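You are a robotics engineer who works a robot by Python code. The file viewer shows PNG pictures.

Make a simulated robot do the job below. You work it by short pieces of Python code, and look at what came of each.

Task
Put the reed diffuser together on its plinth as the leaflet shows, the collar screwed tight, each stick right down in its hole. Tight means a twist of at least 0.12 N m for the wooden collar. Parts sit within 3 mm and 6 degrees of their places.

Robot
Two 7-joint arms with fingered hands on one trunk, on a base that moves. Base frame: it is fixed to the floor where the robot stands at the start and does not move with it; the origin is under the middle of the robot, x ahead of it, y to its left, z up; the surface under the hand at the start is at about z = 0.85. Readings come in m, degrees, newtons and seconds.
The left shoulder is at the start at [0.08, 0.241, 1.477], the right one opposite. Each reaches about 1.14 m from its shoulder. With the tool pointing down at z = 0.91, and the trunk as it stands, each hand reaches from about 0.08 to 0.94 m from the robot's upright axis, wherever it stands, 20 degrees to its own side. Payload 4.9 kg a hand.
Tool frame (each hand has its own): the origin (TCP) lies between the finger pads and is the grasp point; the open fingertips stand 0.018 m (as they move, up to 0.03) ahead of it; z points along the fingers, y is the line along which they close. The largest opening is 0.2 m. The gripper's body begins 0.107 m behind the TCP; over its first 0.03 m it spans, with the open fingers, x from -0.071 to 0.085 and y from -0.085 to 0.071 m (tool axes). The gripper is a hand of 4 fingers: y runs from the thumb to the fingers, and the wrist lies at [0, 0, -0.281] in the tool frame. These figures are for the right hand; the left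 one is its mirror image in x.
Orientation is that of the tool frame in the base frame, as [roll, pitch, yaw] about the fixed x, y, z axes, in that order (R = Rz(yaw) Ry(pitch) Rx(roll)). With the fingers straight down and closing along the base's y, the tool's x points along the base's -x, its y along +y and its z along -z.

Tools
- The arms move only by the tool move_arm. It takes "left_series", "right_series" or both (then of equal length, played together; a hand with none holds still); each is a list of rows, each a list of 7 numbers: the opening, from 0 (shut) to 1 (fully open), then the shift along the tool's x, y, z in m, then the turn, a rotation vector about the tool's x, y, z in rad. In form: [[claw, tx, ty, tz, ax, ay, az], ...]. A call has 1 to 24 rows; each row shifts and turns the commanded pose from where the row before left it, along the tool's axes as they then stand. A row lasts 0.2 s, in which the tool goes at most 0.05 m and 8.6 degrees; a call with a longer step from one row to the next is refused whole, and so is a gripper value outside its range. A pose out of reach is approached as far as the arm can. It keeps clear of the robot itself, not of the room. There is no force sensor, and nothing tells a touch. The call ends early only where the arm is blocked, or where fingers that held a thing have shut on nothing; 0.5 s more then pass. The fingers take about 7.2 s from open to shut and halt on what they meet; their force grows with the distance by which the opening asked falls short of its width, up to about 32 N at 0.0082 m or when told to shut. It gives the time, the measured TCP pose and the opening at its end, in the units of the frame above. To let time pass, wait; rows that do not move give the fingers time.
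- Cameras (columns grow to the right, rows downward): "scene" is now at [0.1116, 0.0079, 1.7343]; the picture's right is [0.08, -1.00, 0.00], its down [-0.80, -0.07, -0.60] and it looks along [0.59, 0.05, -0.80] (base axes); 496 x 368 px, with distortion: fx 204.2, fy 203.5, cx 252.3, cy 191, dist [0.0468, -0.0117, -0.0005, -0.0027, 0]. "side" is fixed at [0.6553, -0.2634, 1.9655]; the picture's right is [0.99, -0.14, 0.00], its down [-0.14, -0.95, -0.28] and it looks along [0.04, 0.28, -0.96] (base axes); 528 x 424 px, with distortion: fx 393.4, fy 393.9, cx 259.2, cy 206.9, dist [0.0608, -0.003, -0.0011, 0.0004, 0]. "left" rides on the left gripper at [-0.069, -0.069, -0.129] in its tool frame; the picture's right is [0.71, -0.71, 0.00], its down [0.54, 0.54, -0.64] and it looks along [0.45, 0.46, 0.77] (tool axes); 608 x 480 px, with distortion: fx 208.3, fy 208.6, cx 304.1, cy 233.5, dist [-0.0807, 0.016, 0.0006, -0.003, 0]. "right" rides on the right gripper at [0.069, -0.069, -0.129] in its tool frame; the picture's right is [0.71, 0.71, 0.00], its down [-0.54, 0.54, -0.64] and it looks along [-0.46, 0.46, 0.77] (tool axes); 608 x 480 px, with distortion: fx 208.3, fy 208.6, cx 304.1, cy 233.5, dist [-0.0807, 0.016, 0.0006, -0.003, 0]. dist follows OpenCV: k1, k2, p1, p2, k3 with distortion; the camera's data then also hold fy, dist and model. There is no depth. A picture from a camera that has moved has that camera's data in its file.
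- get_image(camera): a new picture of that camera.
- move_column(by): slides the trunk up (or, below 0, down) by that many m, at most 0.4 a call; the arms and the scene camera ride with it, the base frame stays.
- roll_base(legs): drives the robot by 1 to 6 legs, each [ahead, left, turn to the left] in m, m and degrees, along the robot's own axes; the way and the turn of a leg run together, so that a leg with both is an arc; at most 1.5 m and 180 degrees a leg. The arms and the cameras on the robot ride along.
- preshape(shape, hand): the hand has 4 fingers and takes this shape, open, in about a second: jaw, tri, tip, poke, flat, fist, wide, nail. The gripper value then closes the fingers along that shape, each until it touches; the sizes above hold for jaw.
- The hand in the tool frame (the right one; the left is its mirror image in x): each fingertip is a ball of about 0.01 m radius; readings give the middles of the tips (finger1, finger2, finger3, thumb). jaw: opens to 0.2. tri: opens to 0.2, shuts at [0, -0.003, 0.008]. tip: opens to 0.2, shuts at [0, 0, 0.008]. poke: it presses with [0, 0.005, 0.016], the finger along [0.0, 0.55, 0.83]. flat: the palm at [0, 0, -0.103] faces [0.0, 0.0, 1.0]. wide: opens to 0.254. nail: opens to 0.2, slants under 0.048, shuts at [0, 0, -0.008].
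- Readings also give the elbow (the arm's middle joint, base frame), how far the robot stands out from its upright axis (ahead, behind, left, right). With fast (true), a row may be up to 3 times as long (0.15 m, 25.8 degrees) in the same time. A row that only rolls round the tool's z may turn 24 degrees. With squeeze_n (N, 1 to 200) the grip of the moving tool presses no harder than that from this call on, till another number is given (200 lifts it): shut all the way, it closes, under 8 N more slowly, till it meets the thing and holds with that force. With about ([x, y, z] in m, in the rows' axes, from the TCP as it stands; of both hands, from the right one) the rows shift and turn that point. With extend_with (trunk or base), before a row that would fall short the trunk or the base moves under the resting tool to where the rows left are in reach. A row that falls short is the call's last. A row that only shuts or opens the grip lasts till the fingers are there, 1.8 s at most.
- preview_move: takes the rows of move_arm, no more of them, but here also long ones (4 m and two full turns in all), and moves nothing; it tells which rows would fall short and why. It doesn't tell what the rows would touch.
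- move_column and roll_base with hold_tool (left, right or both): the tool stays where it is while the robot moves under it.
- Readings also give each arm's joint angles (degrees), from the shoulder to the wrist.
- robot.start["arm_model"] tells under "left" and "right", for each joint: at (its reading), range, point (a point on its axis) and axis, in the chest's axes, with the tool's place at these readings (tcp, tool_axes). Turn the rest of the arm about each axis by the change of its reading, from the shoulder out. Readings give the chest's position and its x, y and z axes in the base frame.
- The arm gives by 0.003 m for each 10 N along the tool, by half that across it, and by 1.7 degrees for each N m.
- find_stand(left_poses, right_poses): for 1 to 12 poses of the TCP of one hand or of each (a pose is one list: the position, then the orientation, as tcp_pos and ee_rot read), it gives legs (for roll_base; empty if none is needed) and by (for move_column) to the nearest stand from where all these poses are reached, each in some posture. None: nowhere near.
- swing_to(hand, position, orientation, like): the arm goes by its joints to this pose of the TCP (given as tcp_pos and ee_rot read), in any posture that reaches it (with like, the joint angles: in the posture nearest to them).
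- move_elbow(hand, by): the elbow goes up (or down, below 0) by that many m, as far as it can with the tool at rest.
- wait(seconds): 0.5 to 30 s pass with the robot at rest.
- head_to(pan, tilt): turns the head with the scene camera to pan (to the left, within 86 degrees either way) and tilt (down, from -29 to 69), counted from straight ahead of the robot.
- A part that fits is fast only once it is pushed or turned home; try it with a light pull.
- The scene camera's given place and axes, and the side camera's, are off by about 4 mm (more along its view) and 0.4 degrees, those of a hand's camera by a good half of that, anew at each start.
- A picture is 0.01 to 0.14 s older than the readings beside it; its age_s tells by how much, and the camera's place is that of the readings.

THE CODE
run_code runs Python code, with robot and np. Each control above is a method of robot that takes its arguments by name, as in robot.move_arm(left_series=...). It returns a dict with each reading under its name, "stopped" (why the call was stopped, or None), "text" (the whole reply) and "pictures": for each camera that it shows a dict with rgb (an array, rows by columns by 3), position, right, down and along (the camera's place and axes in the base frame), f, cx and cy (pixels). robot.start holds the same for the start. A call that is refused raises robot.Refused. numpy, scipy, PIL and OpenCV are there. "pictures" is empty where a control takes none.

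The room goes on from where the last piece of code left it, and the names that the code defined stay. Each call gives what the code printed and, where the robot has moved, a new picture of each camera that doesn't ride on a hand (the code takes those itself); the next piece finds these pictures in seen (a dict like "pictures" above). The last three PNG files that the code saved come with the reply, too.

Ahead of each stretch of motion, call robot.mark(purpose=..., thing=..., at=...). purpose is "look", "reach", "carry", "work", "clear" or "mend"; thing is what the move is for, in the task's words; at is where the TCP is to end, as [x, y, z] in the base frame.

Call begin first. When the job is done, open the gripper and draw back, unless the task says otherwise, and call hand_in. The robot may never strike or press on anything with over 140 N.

Request:
begin()

```text
The code runs in /workdir/runs/start0.
t: 0.0
left_tcp_pos: [0.4475, 0.382, 1.1975]
left_ee_rot: [-179.6, 0.3, -180.0]
left_finger_gap: 0.1999
left_shape: jaw
left_fingertips: [[-0.1098, 0.0002, 0.0089], [0.0005, 0.1096, 0.0086], [0.1099, -0.0004, 0.008], [-0.0001, -0.1101, 0.0082]]
left_joint angles: [-97.2, -66.4, 102.9, 138.0, 82.5, -115.3, 140.7]
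left_elbow: [0.1707, 0.6471, 1.3047]
right_tcp_pos: [0.7074, -0.1783, 1.2099]
right_ee_rot: [-179.9, -0.2, 180.0]
right_finger_gap: 0.1997
right_shape: jaw
right_fingertips: [[0.1091, 0.0008, 0.0083], [-0.0001, 0.1092, 0.0082], [-0.108, -0.0002, 0.0082], [-0.0002, -0.1102, 0.0078]]
right_joint angles: [36.0, 68.4, -65.8, 98.3, 69.8, -115.4, -37.0]
right_elbow: [0.443, -0.4585, 1.3256]
trunk travel left (down, up): [-0.494, 0.346]
robot x, y, heading: [-0.0004, 0.0018, -0.2]
stands out: [0.828, 0.3, 0.74, 0.549]
chest position: [0.0057, 0.0009, 1.4778]
chest axes: [[1.0, 0.0, -0.0041], [0.0, 1.0, -0.001], [0.0041, 0.001, 1.0]]
head pan, tilt: [4.8, 53.1]
at 0 s; pictures: scene, side
```

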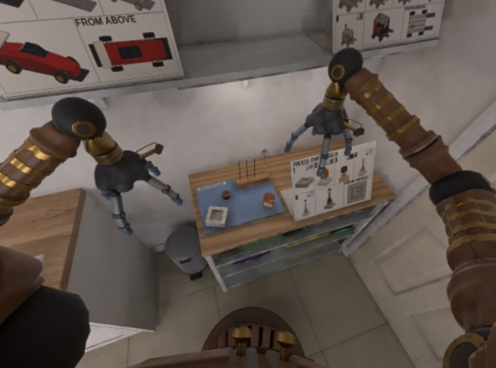

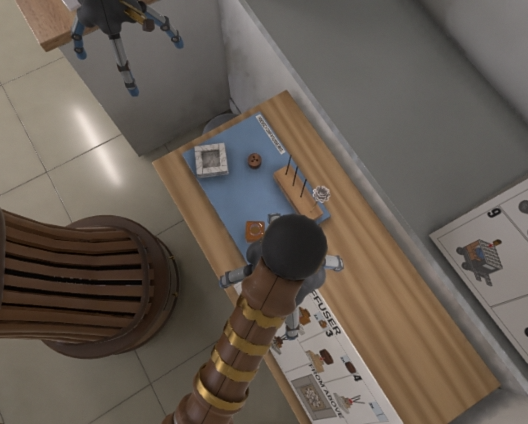

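```python
from PIL import Image
import cv2
def save(p,name,box=None,s=3):
    im=Image.fromarray(np.array(p['rgb']).astype(np.uint8))
    if box: im=im.crop(box)
    im=im.resize((int(im.width*s),int(im.height*s)),Image.LANCZOS); im.save(name)
print(robot.start.keys())
P={}
for c in ['scene','side','left','right']:
    r=robot.get_image(camera=c)
    P[c]=r['pictures'][c]
    print({k:v for k,v in P[c].items() if k!='rgb'})
save(P['scene'],'a.png',(180,130,400,270),6)
save(P['right'],'b.png',None,2.5)
save(P['left'],'c.png',None,2.5)
print(robot.start['arm_model'])
```

```text
dict_keys(['stopped', 'text', 't', 'left_tcp_pos', 'left_ee_rot', 'left_finger_gap', 'left_shape', 'left_fingertips', 'left_joint angles', 'left_elbow', 'right_tcp_pos', 'right_ee_rot', 'right_finger_gap', 'right_shape', 'right_fingertips', 'right_joint angles', 'right_elbow', 'trunk travel left (down, up)', 'robot x, y, heading', 'stands out', 'chest position', 'chest axes', 'head pan, tilt', 'pictures', 'arm_model'])
{'position': array([0.1116, 0.0079, 1.7343]), 'right': array([ 8.430e-02, -9.964e-01,  6.000e-04]), 'down': array([-0.7993, -0.068 , -0.597 ]), 'along': array([ 0.595 ,  0.0498, -0.8022]), 'f': 204.2, 'cx': 252.3, 'cy': 191.0, 'fy': 203.5, 'dist': array([ 0.0468, -0.0117, -0.0005, -0.0027,  0.    ]), 'model': 'radial', 'age_s': 0.013}
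{'position': array([ 0.6553, -0.2634,  1.9655]), 'right': array([ 0.9896, -0.144 ,  0.    ]), 'down': array([-0.1382, -0.95  , -0.28  ]), 'along': array([ 0.0403,  0.277 , -0.96  ]), 'f': 393.4, 'cx': 259.2, 'cy': 206.9, 'fy': 393.9, 'dist': array([ 0.0608, -0.003 , -0.0011,  0.0004,  0.    ]), 'model': 'radial', 'age_s': 0.036}
{'position': array([0.5172, 0.3136, 1.3284]), 'right': array([-0.7071, -0.7071,  0.0008]), 'down': array([-0.544 ,  0.5446,  0.6383]), 'along': array([-0.4519,  0.4509, -0.7697]), 'f': 208.3, 'cx': 304.1, 'cy': 233.5, 'fy': 208.6, 'dist': array([-0.0807,  0.016 ,  0.0006, -0.003 ,  0.    ]), 'model': 'radial', 'age_s': 0.032}
{'position': array([ 0.6375, -0.2479,  1.3396]), 'right': array([-0.7072,  0.707 , -0.0012]), 'down': array([0.5418, 0.5431, 0.6414]), 'along': array([ 0.4542,  0.453 , -0.7671]), 'f': 208.3, 'cx': 304.1, 'cy': 233.5, 'fy': 208.6, 'dist': array([-0.0807,  0.016 ,  0.0006, -0.003 ,  0.    ]), 'model': 'radial', 'age_s': 0.037}
{'left': {'at': [-97.23, -66.42, 102.94, 137.95, 82.48, -115.26, 140.74], 'range': [[-107.0, 107.0], [-66.0, 124.0], [-147.0, 147.0], [2.0, 147.0], [-164.0, 164.0], [-115.0, 115.0], [-172.0, 172.0]], 'point': [[0.0735, 0.2394, 0.111], [0.074, 0.2395, 0.0007], [0.0897, 0.3616, -0.0528], [0.1668, 0.6449, -0.1689], [0.2751, 0.5768, -0.1159], [0.4344, 0.3808, 0.0065], [0.4352, 0.3805, -0.0635]], 'axis': [[-0.0041, -0.001, 1.0], [-0.992, 0.1259, -0.0039], [-0.117, -0.9096, 0.3986], [0.1766, -0.4141, -0.893], [-0.5676, 0.6983, -0.4361], [-0.7741, -0.6331, -0.0061], [-0.0113, 0.0042, 0.9999]], 'slides': [False, False, False, False, False, False, False], 'tcp': [0.4376, 0.3796, -0.2742], 'tool_axes': [[-0.9999, -0.0002, -0.0113], [-0.0002, 1.0, -0.0042], [0.0113, -0.0042, -0.9999]]}, 'right': {'at': [36.04, 68.41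, -65.77, 98.34, 69.82, -115.44, -37.04], 'range': [[-107.0, 107.0], [-66.0, 124.0], [-147.0, 147.0], [2.0, 147.0], [-164.0, 164.0], [-115.0, 115.0], [-172.0, 172.0]], 'point': [[0.0735, -0.2425, 0.1105], [0.074, -0.2424, 0.0002], [0.1751, -0.3157, -0.0488], [0.4381, -0.46, -0.1473], [0.5443, -0.3834, -0.1026], [0.6962, -0.1811, 0.0192], [0.6967, -0.1811, -0.0508]], 'axis': [[0.0041, 0.001, -1.0], [-0.5884, -0.8086, -0.0032], [0.7533, -0.5468, -0.3655], [0.0264, -0.5301, 0.8475], [0.5409, 0.7205, 0.4339], [0.7982, -0.6024, 0.0053], [0.0071, 0.0006, -1.0]], 'slides': [False, False, False, False, False, False, False], 'tcp': [0.6982, -0.1809, -0.2615], 'tool_axes': [[-1.0, 0.0, -0.0071], [0.0, 1.0, 0.0006], [0.0071, 0.0006, -1.0]]}}
at 0 s; pictures: a.png, b.png, c.png
```

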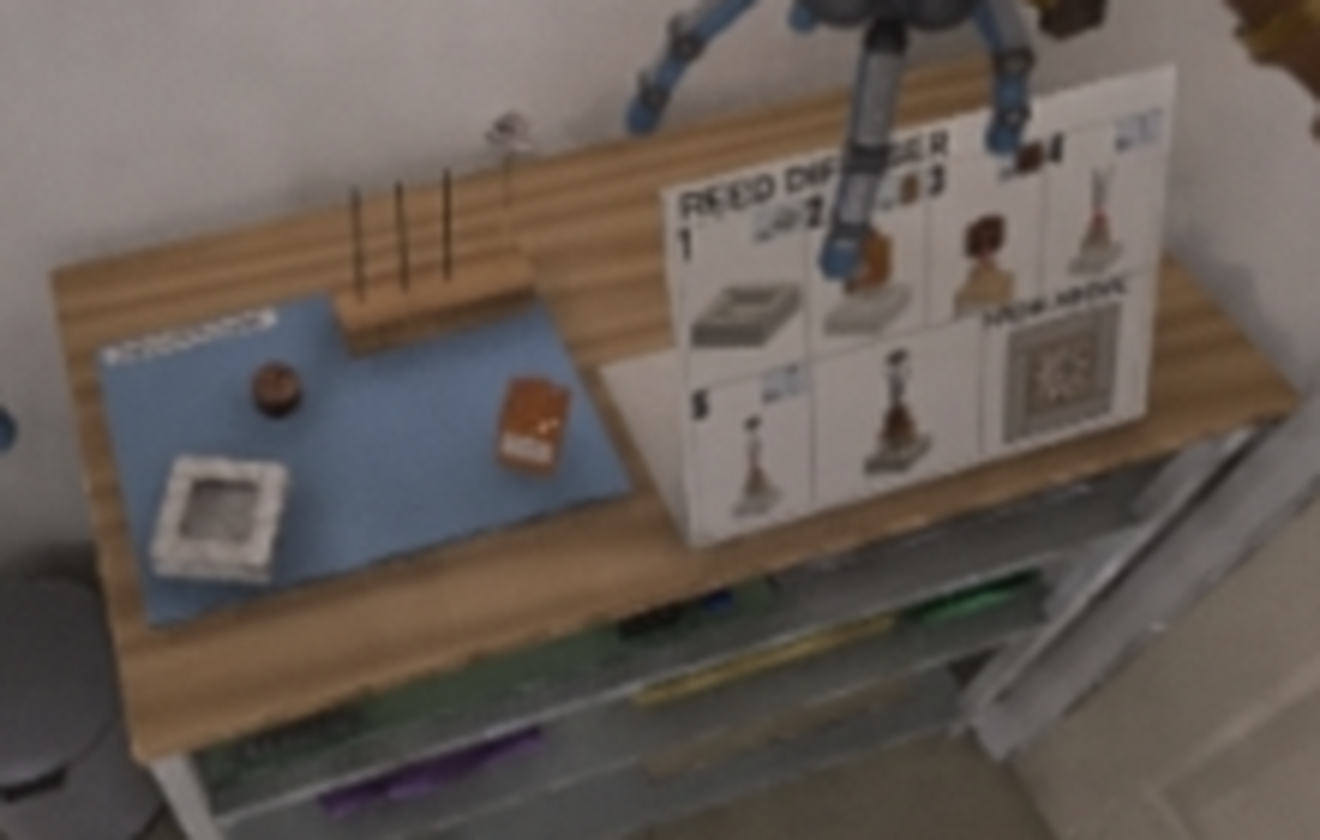

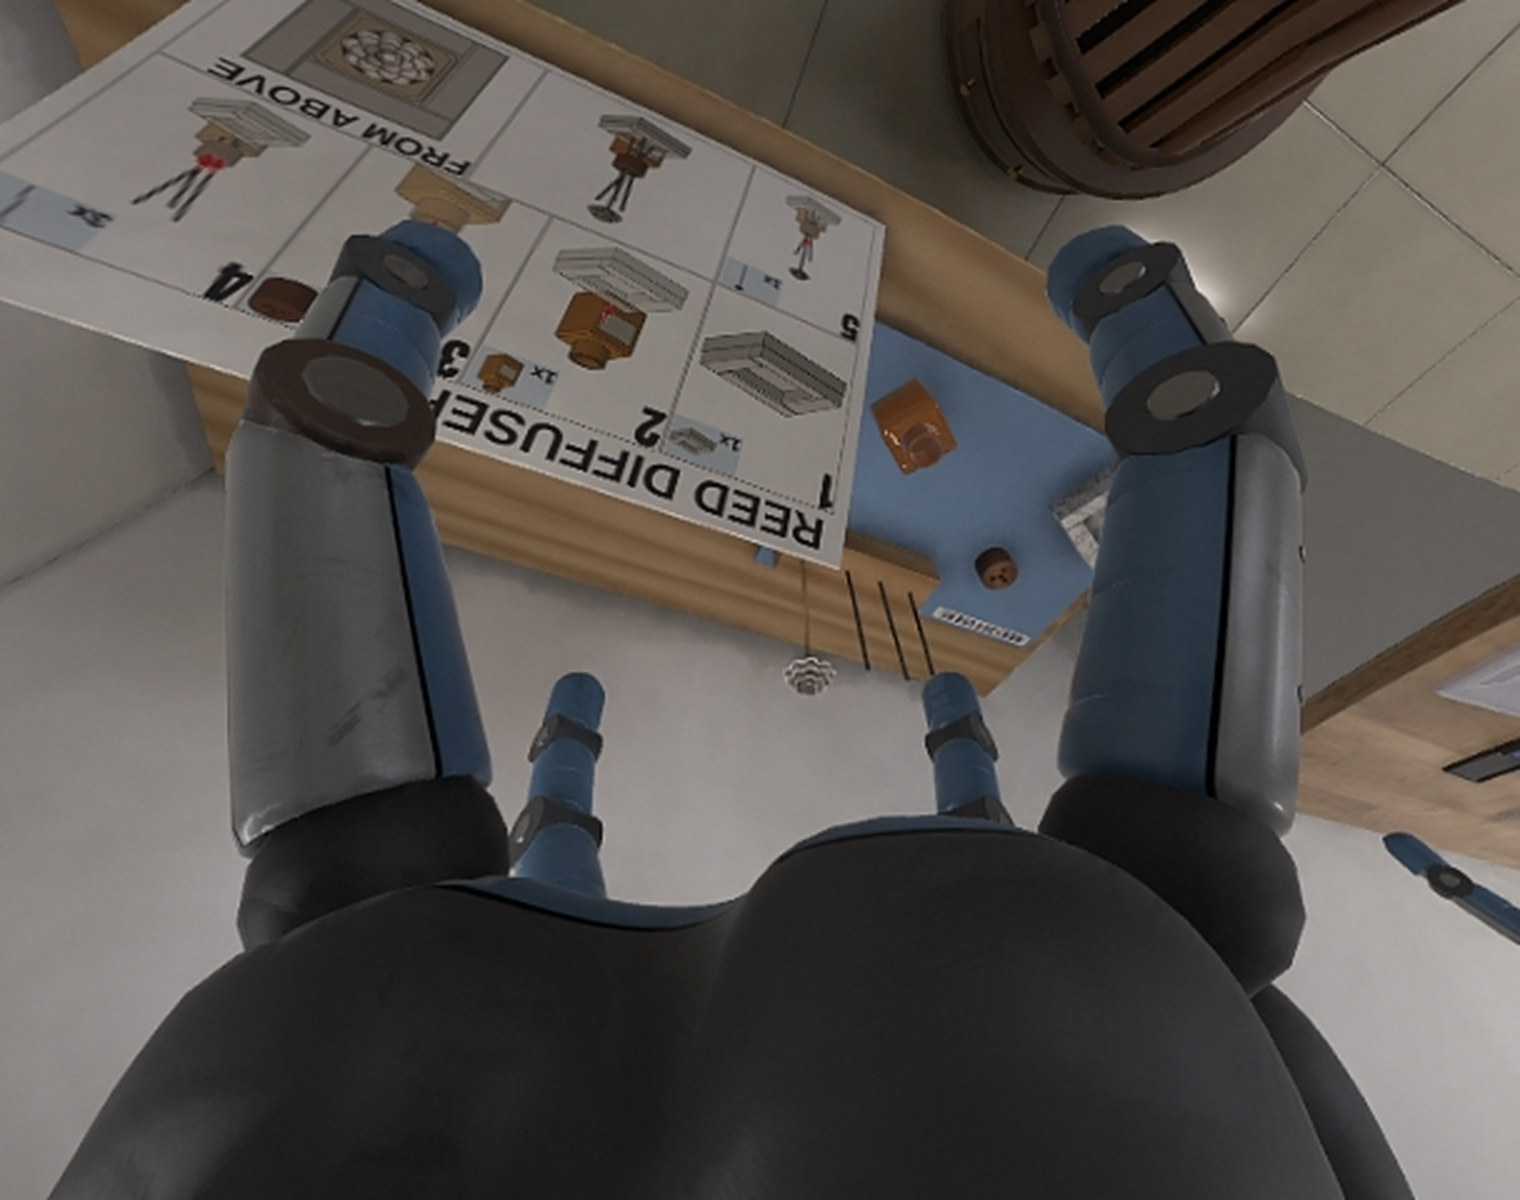

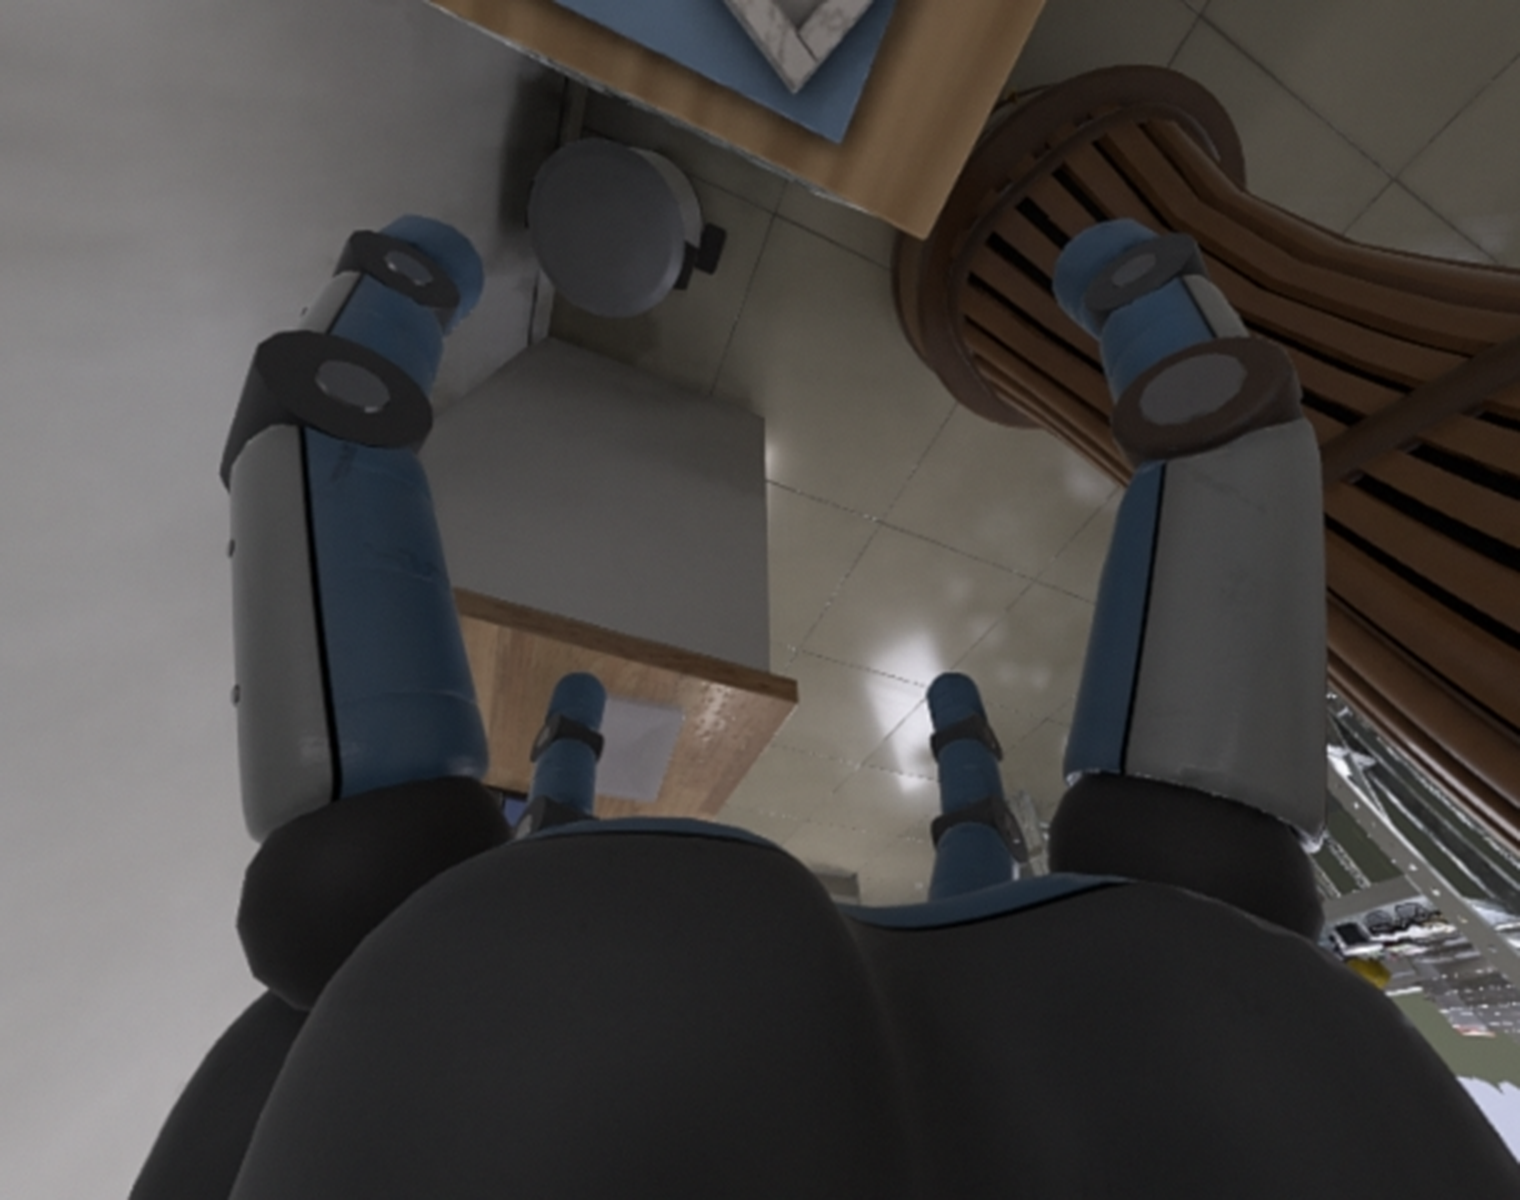

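```python
def K(p): return np.array([[p['f'],0,p['cx']],[0,p['fy'],p['cy']],[0,0,1.]])
def Rc(p): return np.array([p['right'],p['down'],p['along']]).T  # cam->base
def ray(p,uv):
    x=cv2.undistortPointsIter(np.array(uv,float).reshape(-1,1,2),K(p),np.array(p['dist']),None,None,(cv2.TERM_CRITERIA_COUNT|cv2.TERM_CRITERIA_EPS,100,1e-9)).reshape(-1,2)[0]
    d=Rc(p)@np.array([x[0],x[1],1]); return d/np.linalg.norm(d)
def onz(p,uv,z):
    d=ray(p,uv); o=np.array(p['position']); return o+d*(z-o[2])/d[2]
def proj(p,X):
    X=np.array(X,float).reshape(-1,3)
    Y=(X-np.array(p['position']))@Rc(p)
    uv,_=cv2.projectPoints(Y,np.zeros(3),np.zeros(3),K(p),np.array(p['dist']))
    return uv.reshape(-1,2)
def tri(obs):
    A=np.zeros((3,3));b=np.zeros(3)
    for p,uv in obs:
        d=ray(p,uv);M=np.eye(3)-np.outer(d,d);A+=M;b+=M@np.array(p['position'])
    X=np.linalg.solve(A,b)
    return X,[np.round(proj(p,X)[0]-uv,2) for p,uv in obs]
def plane_view(p,O,U,V,w,h,res):
    a,b=np.meshgrid(np.arange(int(w/res))*res,np.arange(int(h/res))*res)
    X=np.array(O)+a[...,None]*np.array(U)+b[...,None]*np.array(V)
    uv=proj(p,X.reshape(-1,3)).reshape(a.shape+(2,)).astype(np.float32)
    return cv2.remap(np.array(p['rgb']).astype(np.uint8),uv[...,0],uv[...,1],cv2.INTER_CUBIC)
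def crop(p,name,box,s,grid=10):
    x0,y0,x1,y1=box
    im=np.array(p['rgb']).astype(np.uint8)[y0:y1,x0:x1]
    im=cv2.resize(im,None,fx=s,fy=s,interpolation=cv2.INTER_CUBIC)
    im=np.ascontiguousarray(im)
    if grid:
      for x in range((x0//grid+1)*grid,x1,grid):
        X=int((x-x0+.5)*s); cv2.line(im,(X,0),(X,8),(255,255,0),1); cv2.putText(im,str(x),(X-12,20),0,0.4,(255,255,0),1)
      for y in range((y0//grid+1)*grid,y1,grid):
        Y=int((y-y0+.5)*s); cv2.line(im,(0,Y),(8,Y),(255,255,0),1); cv2.putText(im,str(y),(10,Y+4),0,0.4,(255,255,0),1)
    if name: Image.fromarray(im).save(name)
    return im
im=crop(P['right'],None,(0,0,370,235),4,0)
Image.fromarray(im[::-1,::-1]).save('a.png')
crop(P['side'],'b.png',(170,100,350,260),7)
crop(P['right'],'c.png',(300,130,460,290),7)
```

```text
at 0 s; pictures: a.png, b.png, c.png
```

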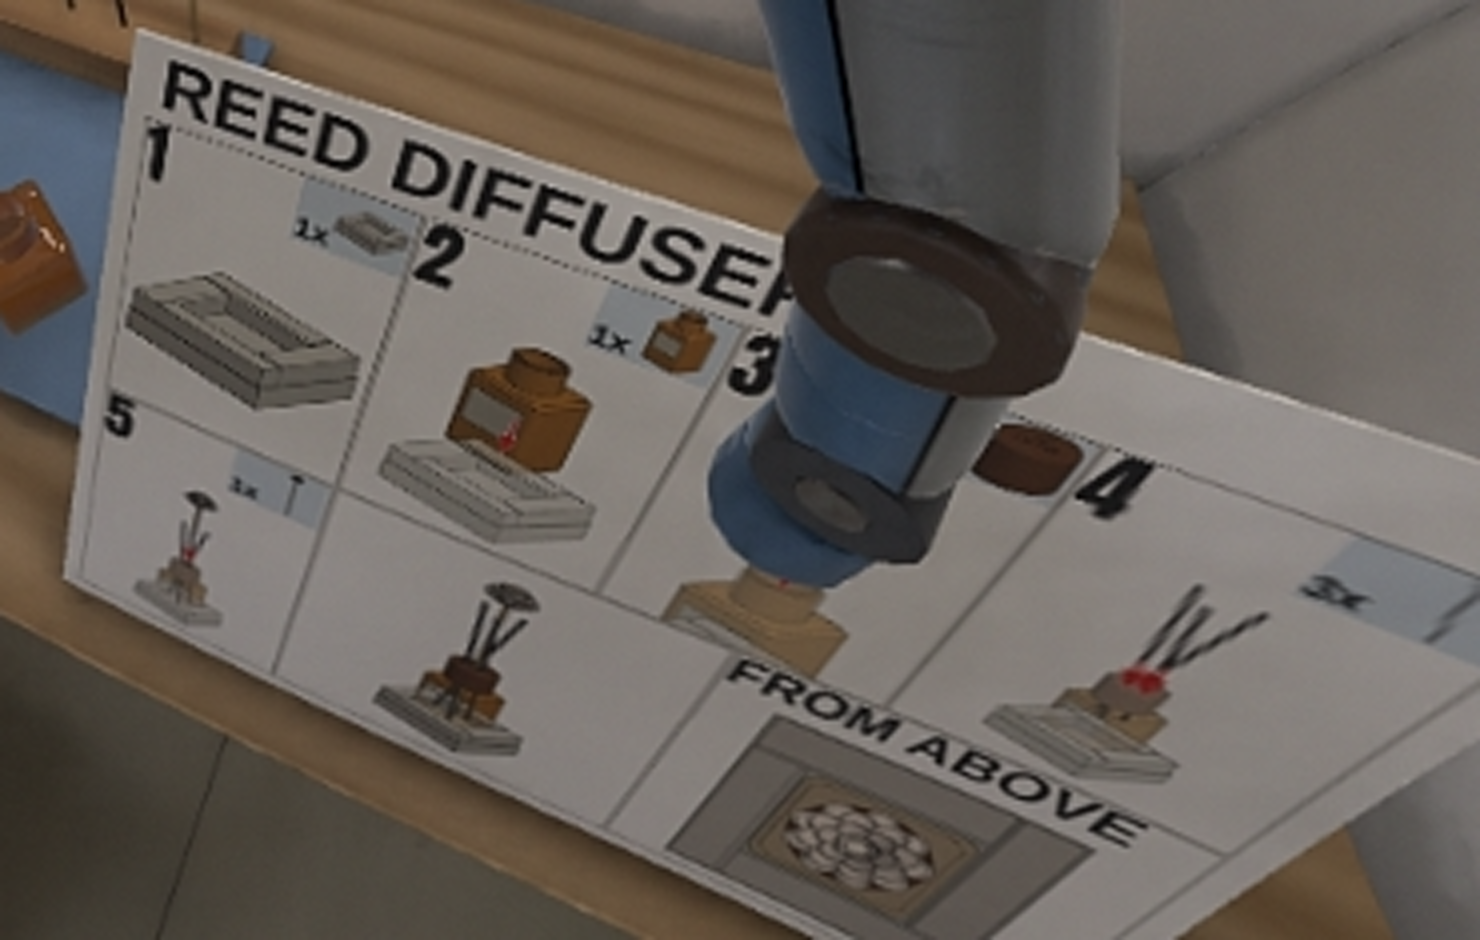

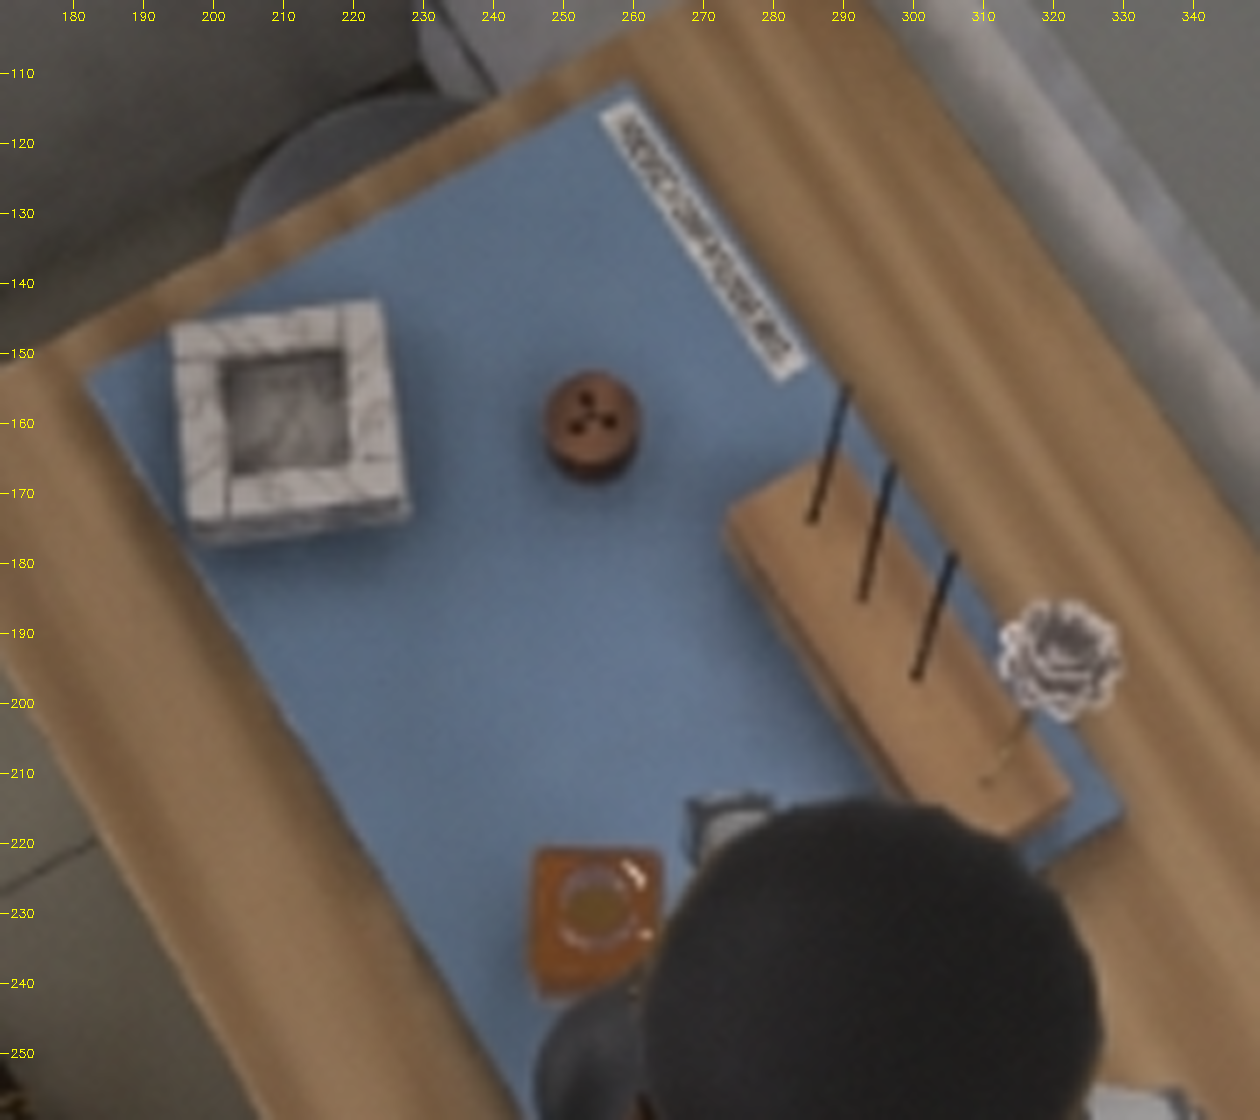

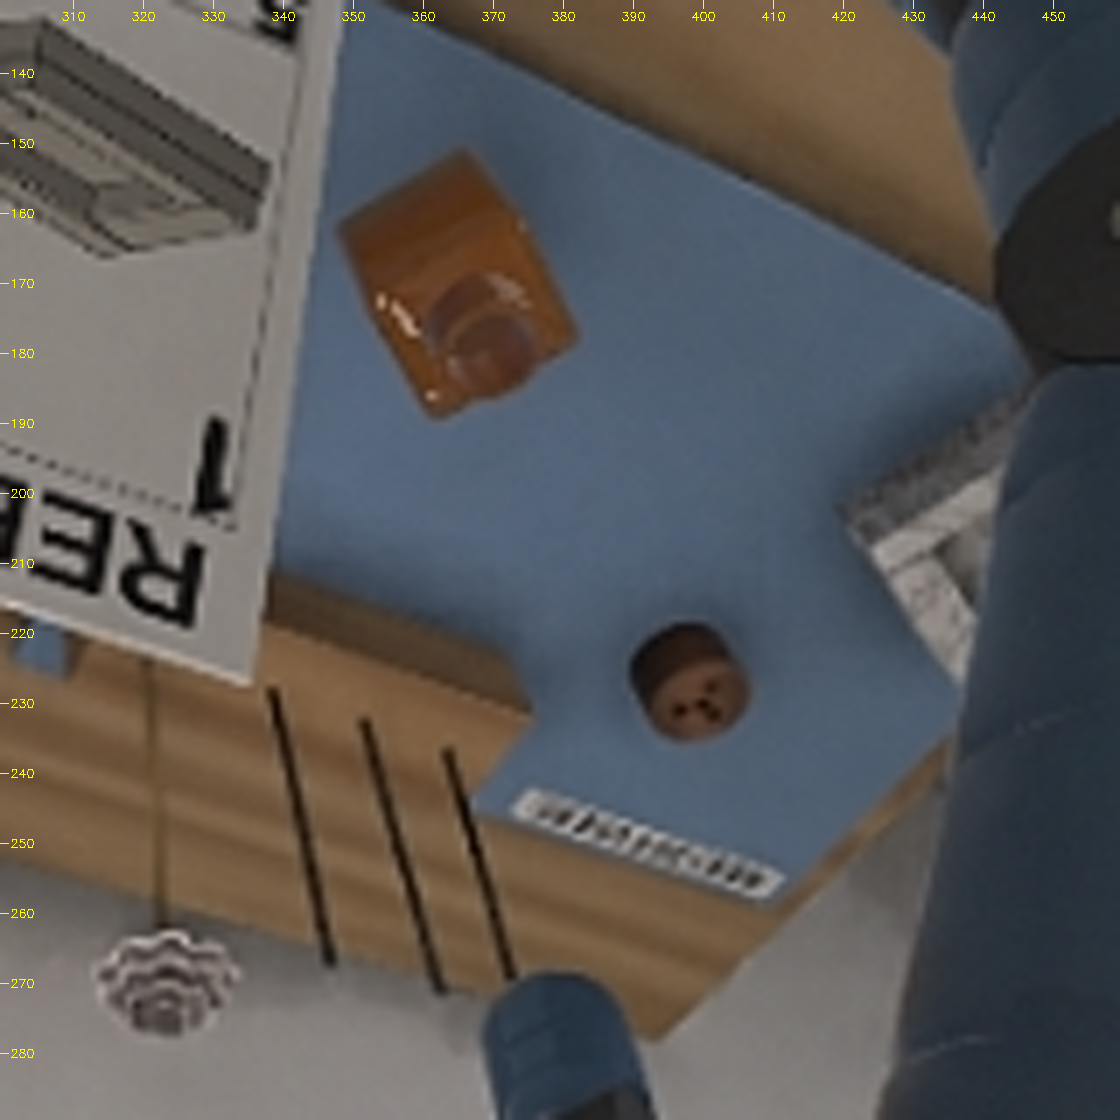

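```python
crop(P['scene'],'a.png',(190,135,390,235),8)
S,D,Rr,L=P['scene'],P['side'],P['right'],P['left']
def px(box,s,X,Y): return np.array([box[0]+X/s-.5,box[1]+Y/s-.5])
sd=lambda X,Y:px((170,100),7,X,Y)
rt=lambda X,Y:px((300,130),7,X,Y)
sc=lambda X,Y:px((180,130),6,X,Y)
print('collar',tri([(D,sd(592,415)),(Rr,rt(697,702))]))
print('reed1 foot',tri([(D,sd(812,522)),(Rr,rt(448,750)),(S,sc(362,299))]))
print('reed2 foot',tri([(D,sd(862,600)),(Rr,rt(365,720)),(S,sc(405,289))]))
print('reed3 foot',tri([(D,sd(916,680)),(Rr,rt(273,690)),(S,sc(447,278))]))
print('reed1 top',tri([(D,sd(848,385)),(S,sc(355,189))]))
print('reed2 top',tri([(D,sd(895,465)),(Rr,rt(443,995)),(S,sc(399,181))]))
print('reed3 top',tri([(D,sd(955,553)),(Rr,rt(332,967)),(S,sc(447,169))]))
print('flower',tri([(D,sd(1062,650)),(Rr,rt(165,1010)),(S,sc(508,128))]))
print('neck',tri([(D,sd(596,908)),(Rr,rt(487,357))]))
print('plinth c',tri([(D,sd(406,497)),(Rr,rt(870,545))]))
print('mat c',tri([(D,sd(627,80)),(Rr,rt(773,912)),(S,sc(97,347))]))
print('leaf TL',tri([(Rr,rt(251,685)),(S,sc(662,188))]))
print('leaf BL',tri([(Rr,np.array([886,224])/2.5),(S,sc(692,546))]))
```

```text
collar (array([0.70494765, 0.19411714, 0.89320216]), [array([-0.57,  0.01]), array([-0.56,  0.27])])
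reed1 foot (array([0.78667075, 0.12751187, 0.9139194 ]), [array([-0.45, -0.55]), array([-0.72,  1.15]), array([0.43, 0.59])])
reed2 foot (array([0.80083819, 0.09143423, 0.91445131]), [array([-0.57, -0.6 ]), array([-0.87,  1.19]), array([0.41, 0.58])])
reed3 foot (array([0.81690677, 0.05551976, 0.91383769]), [array([-0.51, -0.76]), array([-0.86,  1.2 ]), array([0.47, 0.62])])
reed1 top (array([0.79291326, 0.12847152, 1.0450725 ]), [array([ 0.07, -0.44]), array([0.23, 0.13])])
reed2 top (array([0.8017    , 0.09509263, 1.04584133]), [array([-0.97, -0.28]), array([-1.38,  1.24]), array([0.13, 0.46])])
reed3 top (array([0.81746319, 0.05849951, 1.04661058]), [array([-0.75, -0.22]), array([-1.18,  1.23]), array([0.11, 0.47])])
flower (array([0.84457529, 0.01150904, 1.07101767]), [array([-0.24, -0.9 ]), array([-0.48, -0.07]), array([0.32, 0.13])])
neck (array([ 0.67525065, -0.03244067,  0.96467626]), [array([-0.63, -0.01]), array([-0.78,  0.42])])
plinth c (array([0.62191103, 0.16486585, 0.90211578]), [array([-1.07,  0.19]), array([-1.1 ,  0.74])])
mat c (array([0.744692  , 0.35868991, 0.87531312]), [array([-0.22, -0.5 ]), array([-0.33,  0.6 ]), array([0.39, 0.44])])
leaf TL (array([ 0.72996009, -0.09794238,  1.12566017]), [array([-0.28,  1.83]), array([0.23, 0.53])])
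leaf BL (array([ 0.59347908, -0.15547229,  0.87157175]), [array([0.07, 0.59]), array([0.19, 0.1 ])])
at 0 s; pictures: a.png
```

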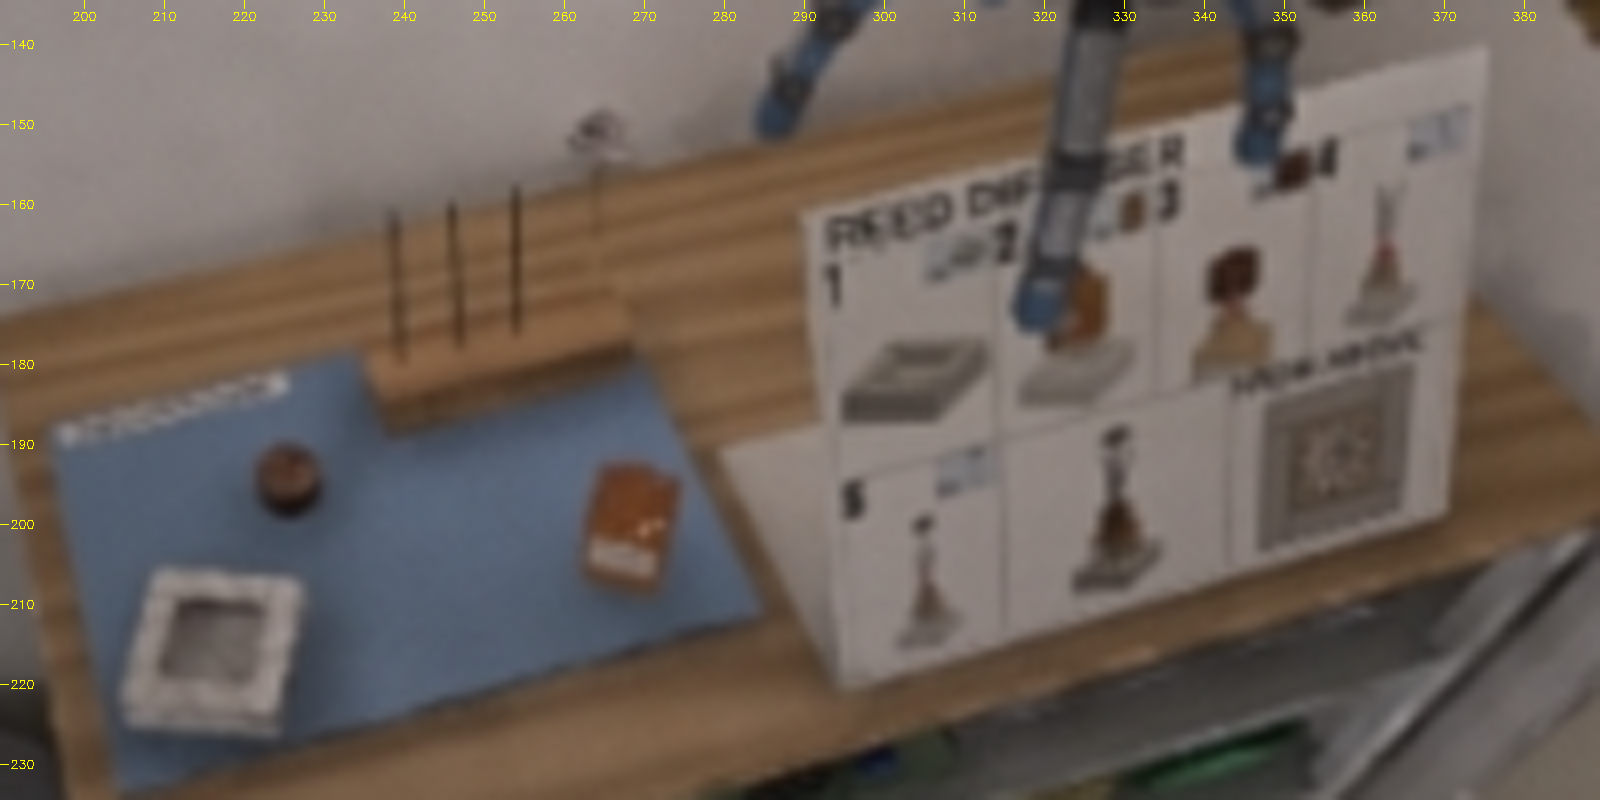

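```python
TL=np.array([ 0.72996009, -0.09794238,  1.12566017]);BL=np.array([ 0.59347908, -0.15547229,  0.87157175])
TR=onz(S,px((190,135),8,1488,46),TL[2]);BR=onz(S,px((190,135),8,1448,510),BL[2])
print(TR,BR)
U=(TR-TL);w=np.linalg.norm(U);U/=w;V=BL-TL;V-=U*(V@U);h=np.linalg.norm(V);V/=h
print(U,V,w,h)
Image.fromarray(plane_view(Rr,TL-.01*U-.01*V,U,V,w+.02,h+.02,0.00025)).save('a.png')
Image.fromarray(plane_view(D,TL-.01*U-.01*V,U,V,w+.02,h+.02,0.0004)).save('b.png')
save(D,'c.png',None,3)
```

```text
[ 0.89335513 -0.48182949  1.12566017] [ 0.75633953 -0.54134687  0.87157175]
[ 0.39163395 -0.92012111  0.        ] [-0.46336903 -0.19722517 -0.86393945] 0.41721368215394433 0.2941044294821191
at 0 s; pictures: a.png, b.png, c.png
```

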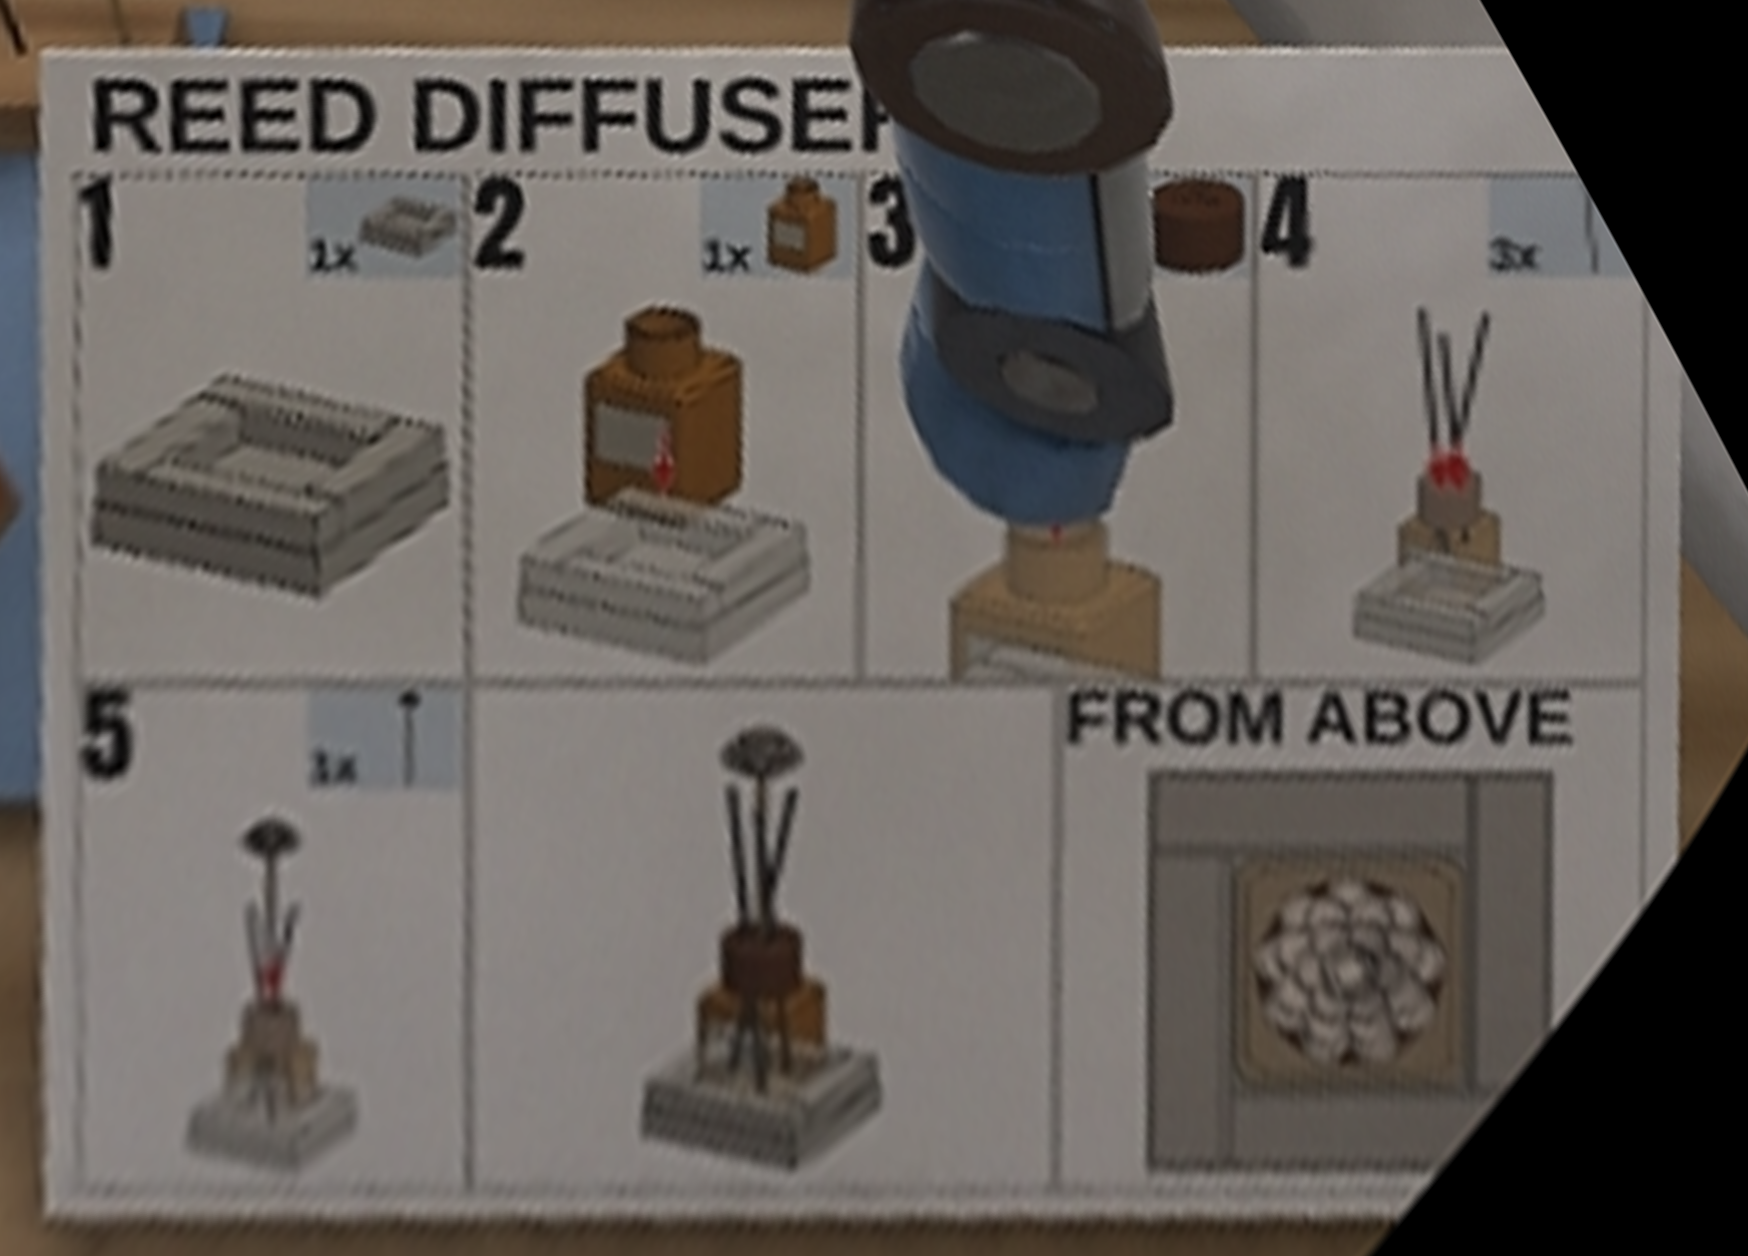

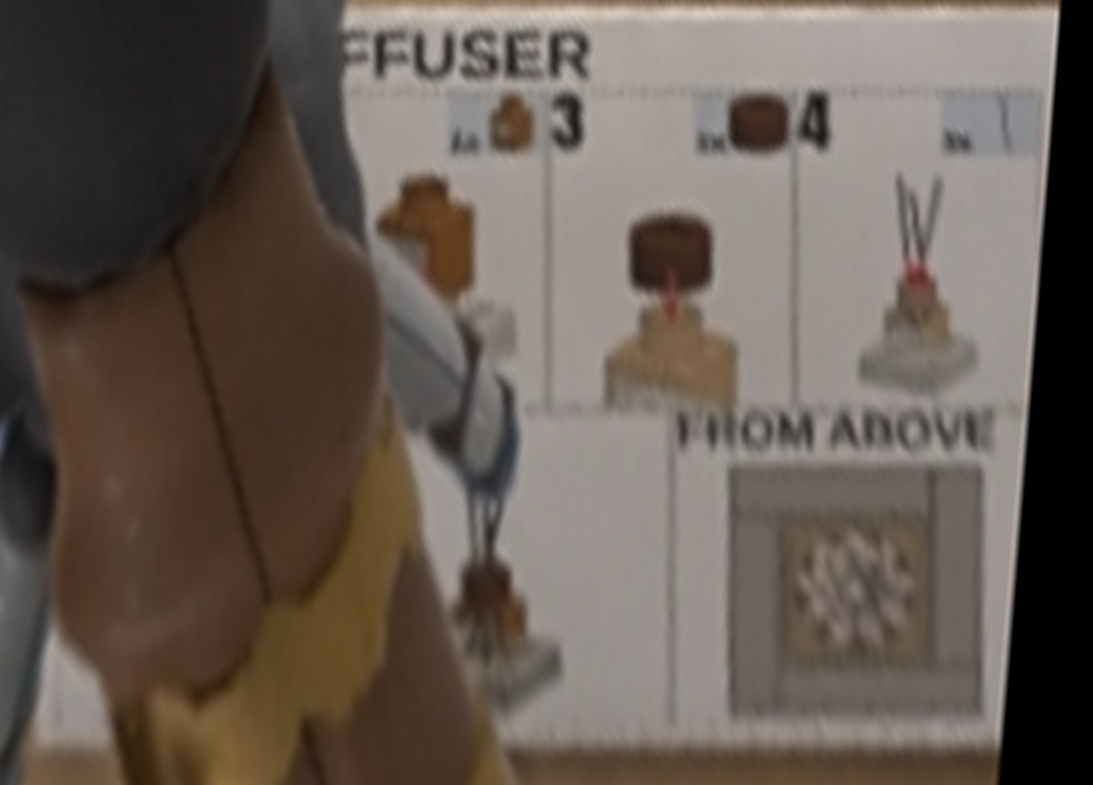

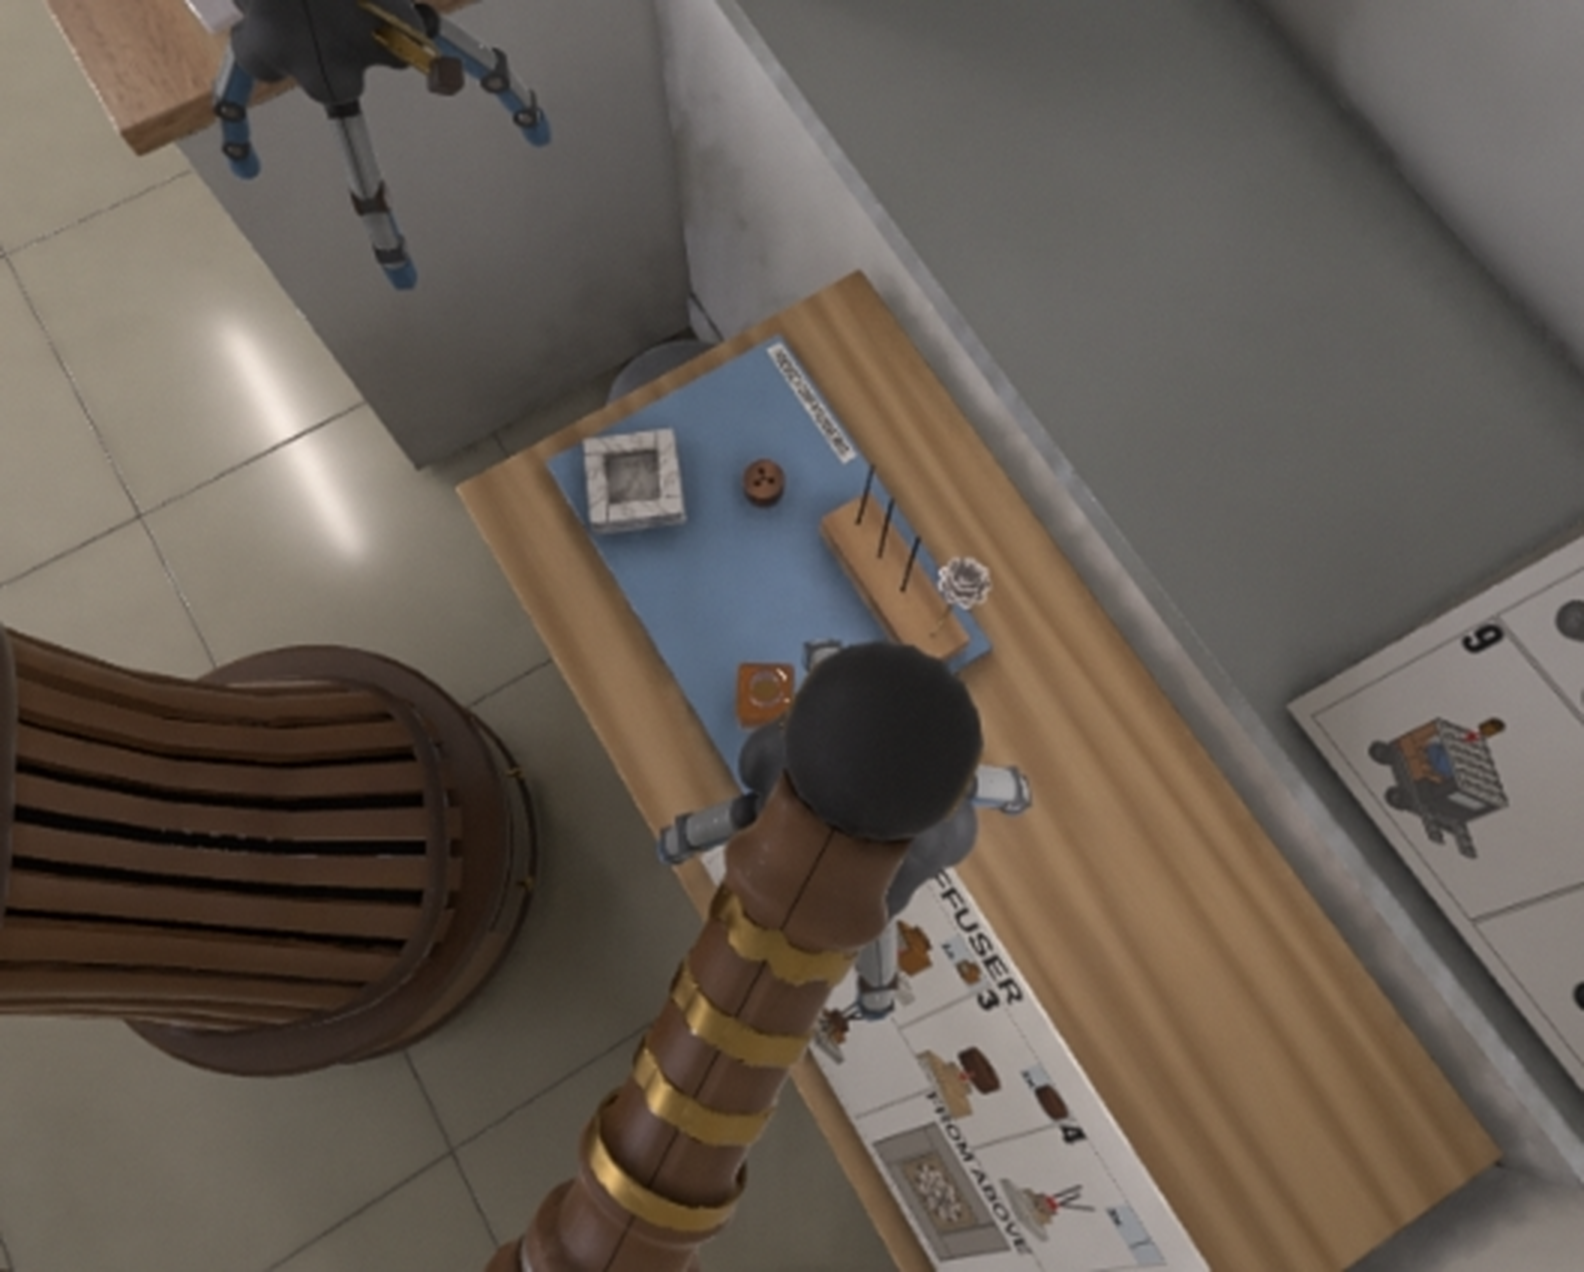

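```python
from scipy.spatial.transform import Rotation as Ro
from scipy.optimize import least_squares
np.set_printoptions(precision=4,suppress=True,linewidth=160)
r=robot.get_image(camera='right'); print(r.keys()); print(r['text'])
st=robot.start
def Rof(e): return Ro.from_euler('xyz',e,degrees=True).as_matrix()
for h in ['left','right']:
    R=Rof(st[h+'_ee_rot']);p=np.array(st[h+'_tcp_pos'])
    print(st[h+'_ee_rot'],p, R.T@(P[h]['position']-p)); print((R.T@Rc(P[h])).T)
print(np.abs(r['pictures']['right']['rgb'].astype(float)-P['right']['rgb']).mean())
# ledge edge
def line_from(p1,a,b,p2,c,d):
    n1=np.cross(ray(p1,a),ray(p1,b)); out=[]
    for q in (c,d):
        v=ray(p2,q);o=p2['position']; out.append(o+v*((p1['position']-o)@n1)/(v@n1))
    return out
print('ledge',line_from(S,(190,91),(320,70),D,(700/3,0),(1584/3,1190/3)))
for q in [(457,487),(862,270),(1500,1155)]: print('table',onz(D,np.array(q)/3,0.868))
print('counter',tri([(D,np.array([122,132])/3),(L,np.array([797,700])/2.5)]))
for q in [(170,322),(379,298),(406,497),(188,522)]: print('plinth',onz(D,sd(*q),0.900))
for q in [(220,361),(342,347),(352,463),(230,478)]: print('pocket',onz(D,sd(*q),0.900))
print(tri([(D,sd(170,322)),(L,np.array([795,92])/2.5),(S,px((190,135),8,122,708))]))
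crop(D,'a.png',(60,0,200,110),9)
crop(L,'b.png',(270,0,370,70),12)
crop(S,'c.png',(0,0,496,368),3,50)
```

```text
dict_keys(['stopped', 'text', 'taken', 'pictures'])
taken
[-179.6, 0.3, -180.0] [0.4475 0.382  1.1975] [-0.0704 -0.0693 -0.1301]
[[ 0.7071 -0.7071  0.0004]
 [ 0.5407  0.5401 -0.6449]
 [ 0.4559  0.4562  0.7642]]
[-179.9, -0.2, 180.0] [ 0.7074 -0.1783  1.2099] [ 0.0704 -0.0698 -0.1293]
[[ 0.7072  0.707   0.0024]
 [-0.5396  0.542  -0.6442]
 [-0.4569  0.4543  0.7647]]
13.009390990497076
ledge [array([0.687 , 0.2543, 1.4218]), array([ 0.9693, -0.3933,  1.4199])]
table [0.4052 0.2363 0.868 ]
table [0.8446 0.4206 0.868 ]
table [ 1.2295 -0.4917  0.868 ]
counter (array([0.1109, 0.6517, 0.9179]), [array([-0.5 , -1.14]), array([ 0.51, -0.9 ])])
plinth [0.5364 0.2579 0.9   ]
plinth [0.6247 0.2564 0.9   ]
plinth [0.625  0.1658 0.9   ]
plinth [0.5347 0.1676 0.9   ]
pocket [0.5553 0.2373 0.9   ]
pocket [0.6066 0.2364 0.9   ]
pocket [0.6046 0.1839 0.9   ]
pocket [0.5539 0.1845 0.9   ]
(array([0.5343, 0.264 , 0.8887]), [array([-0.31, -0.11]), array([-0.35, -2.74]), array([-0.39,  0.43])])
at 0 s; pictures: a.png, b.png, c.png
```

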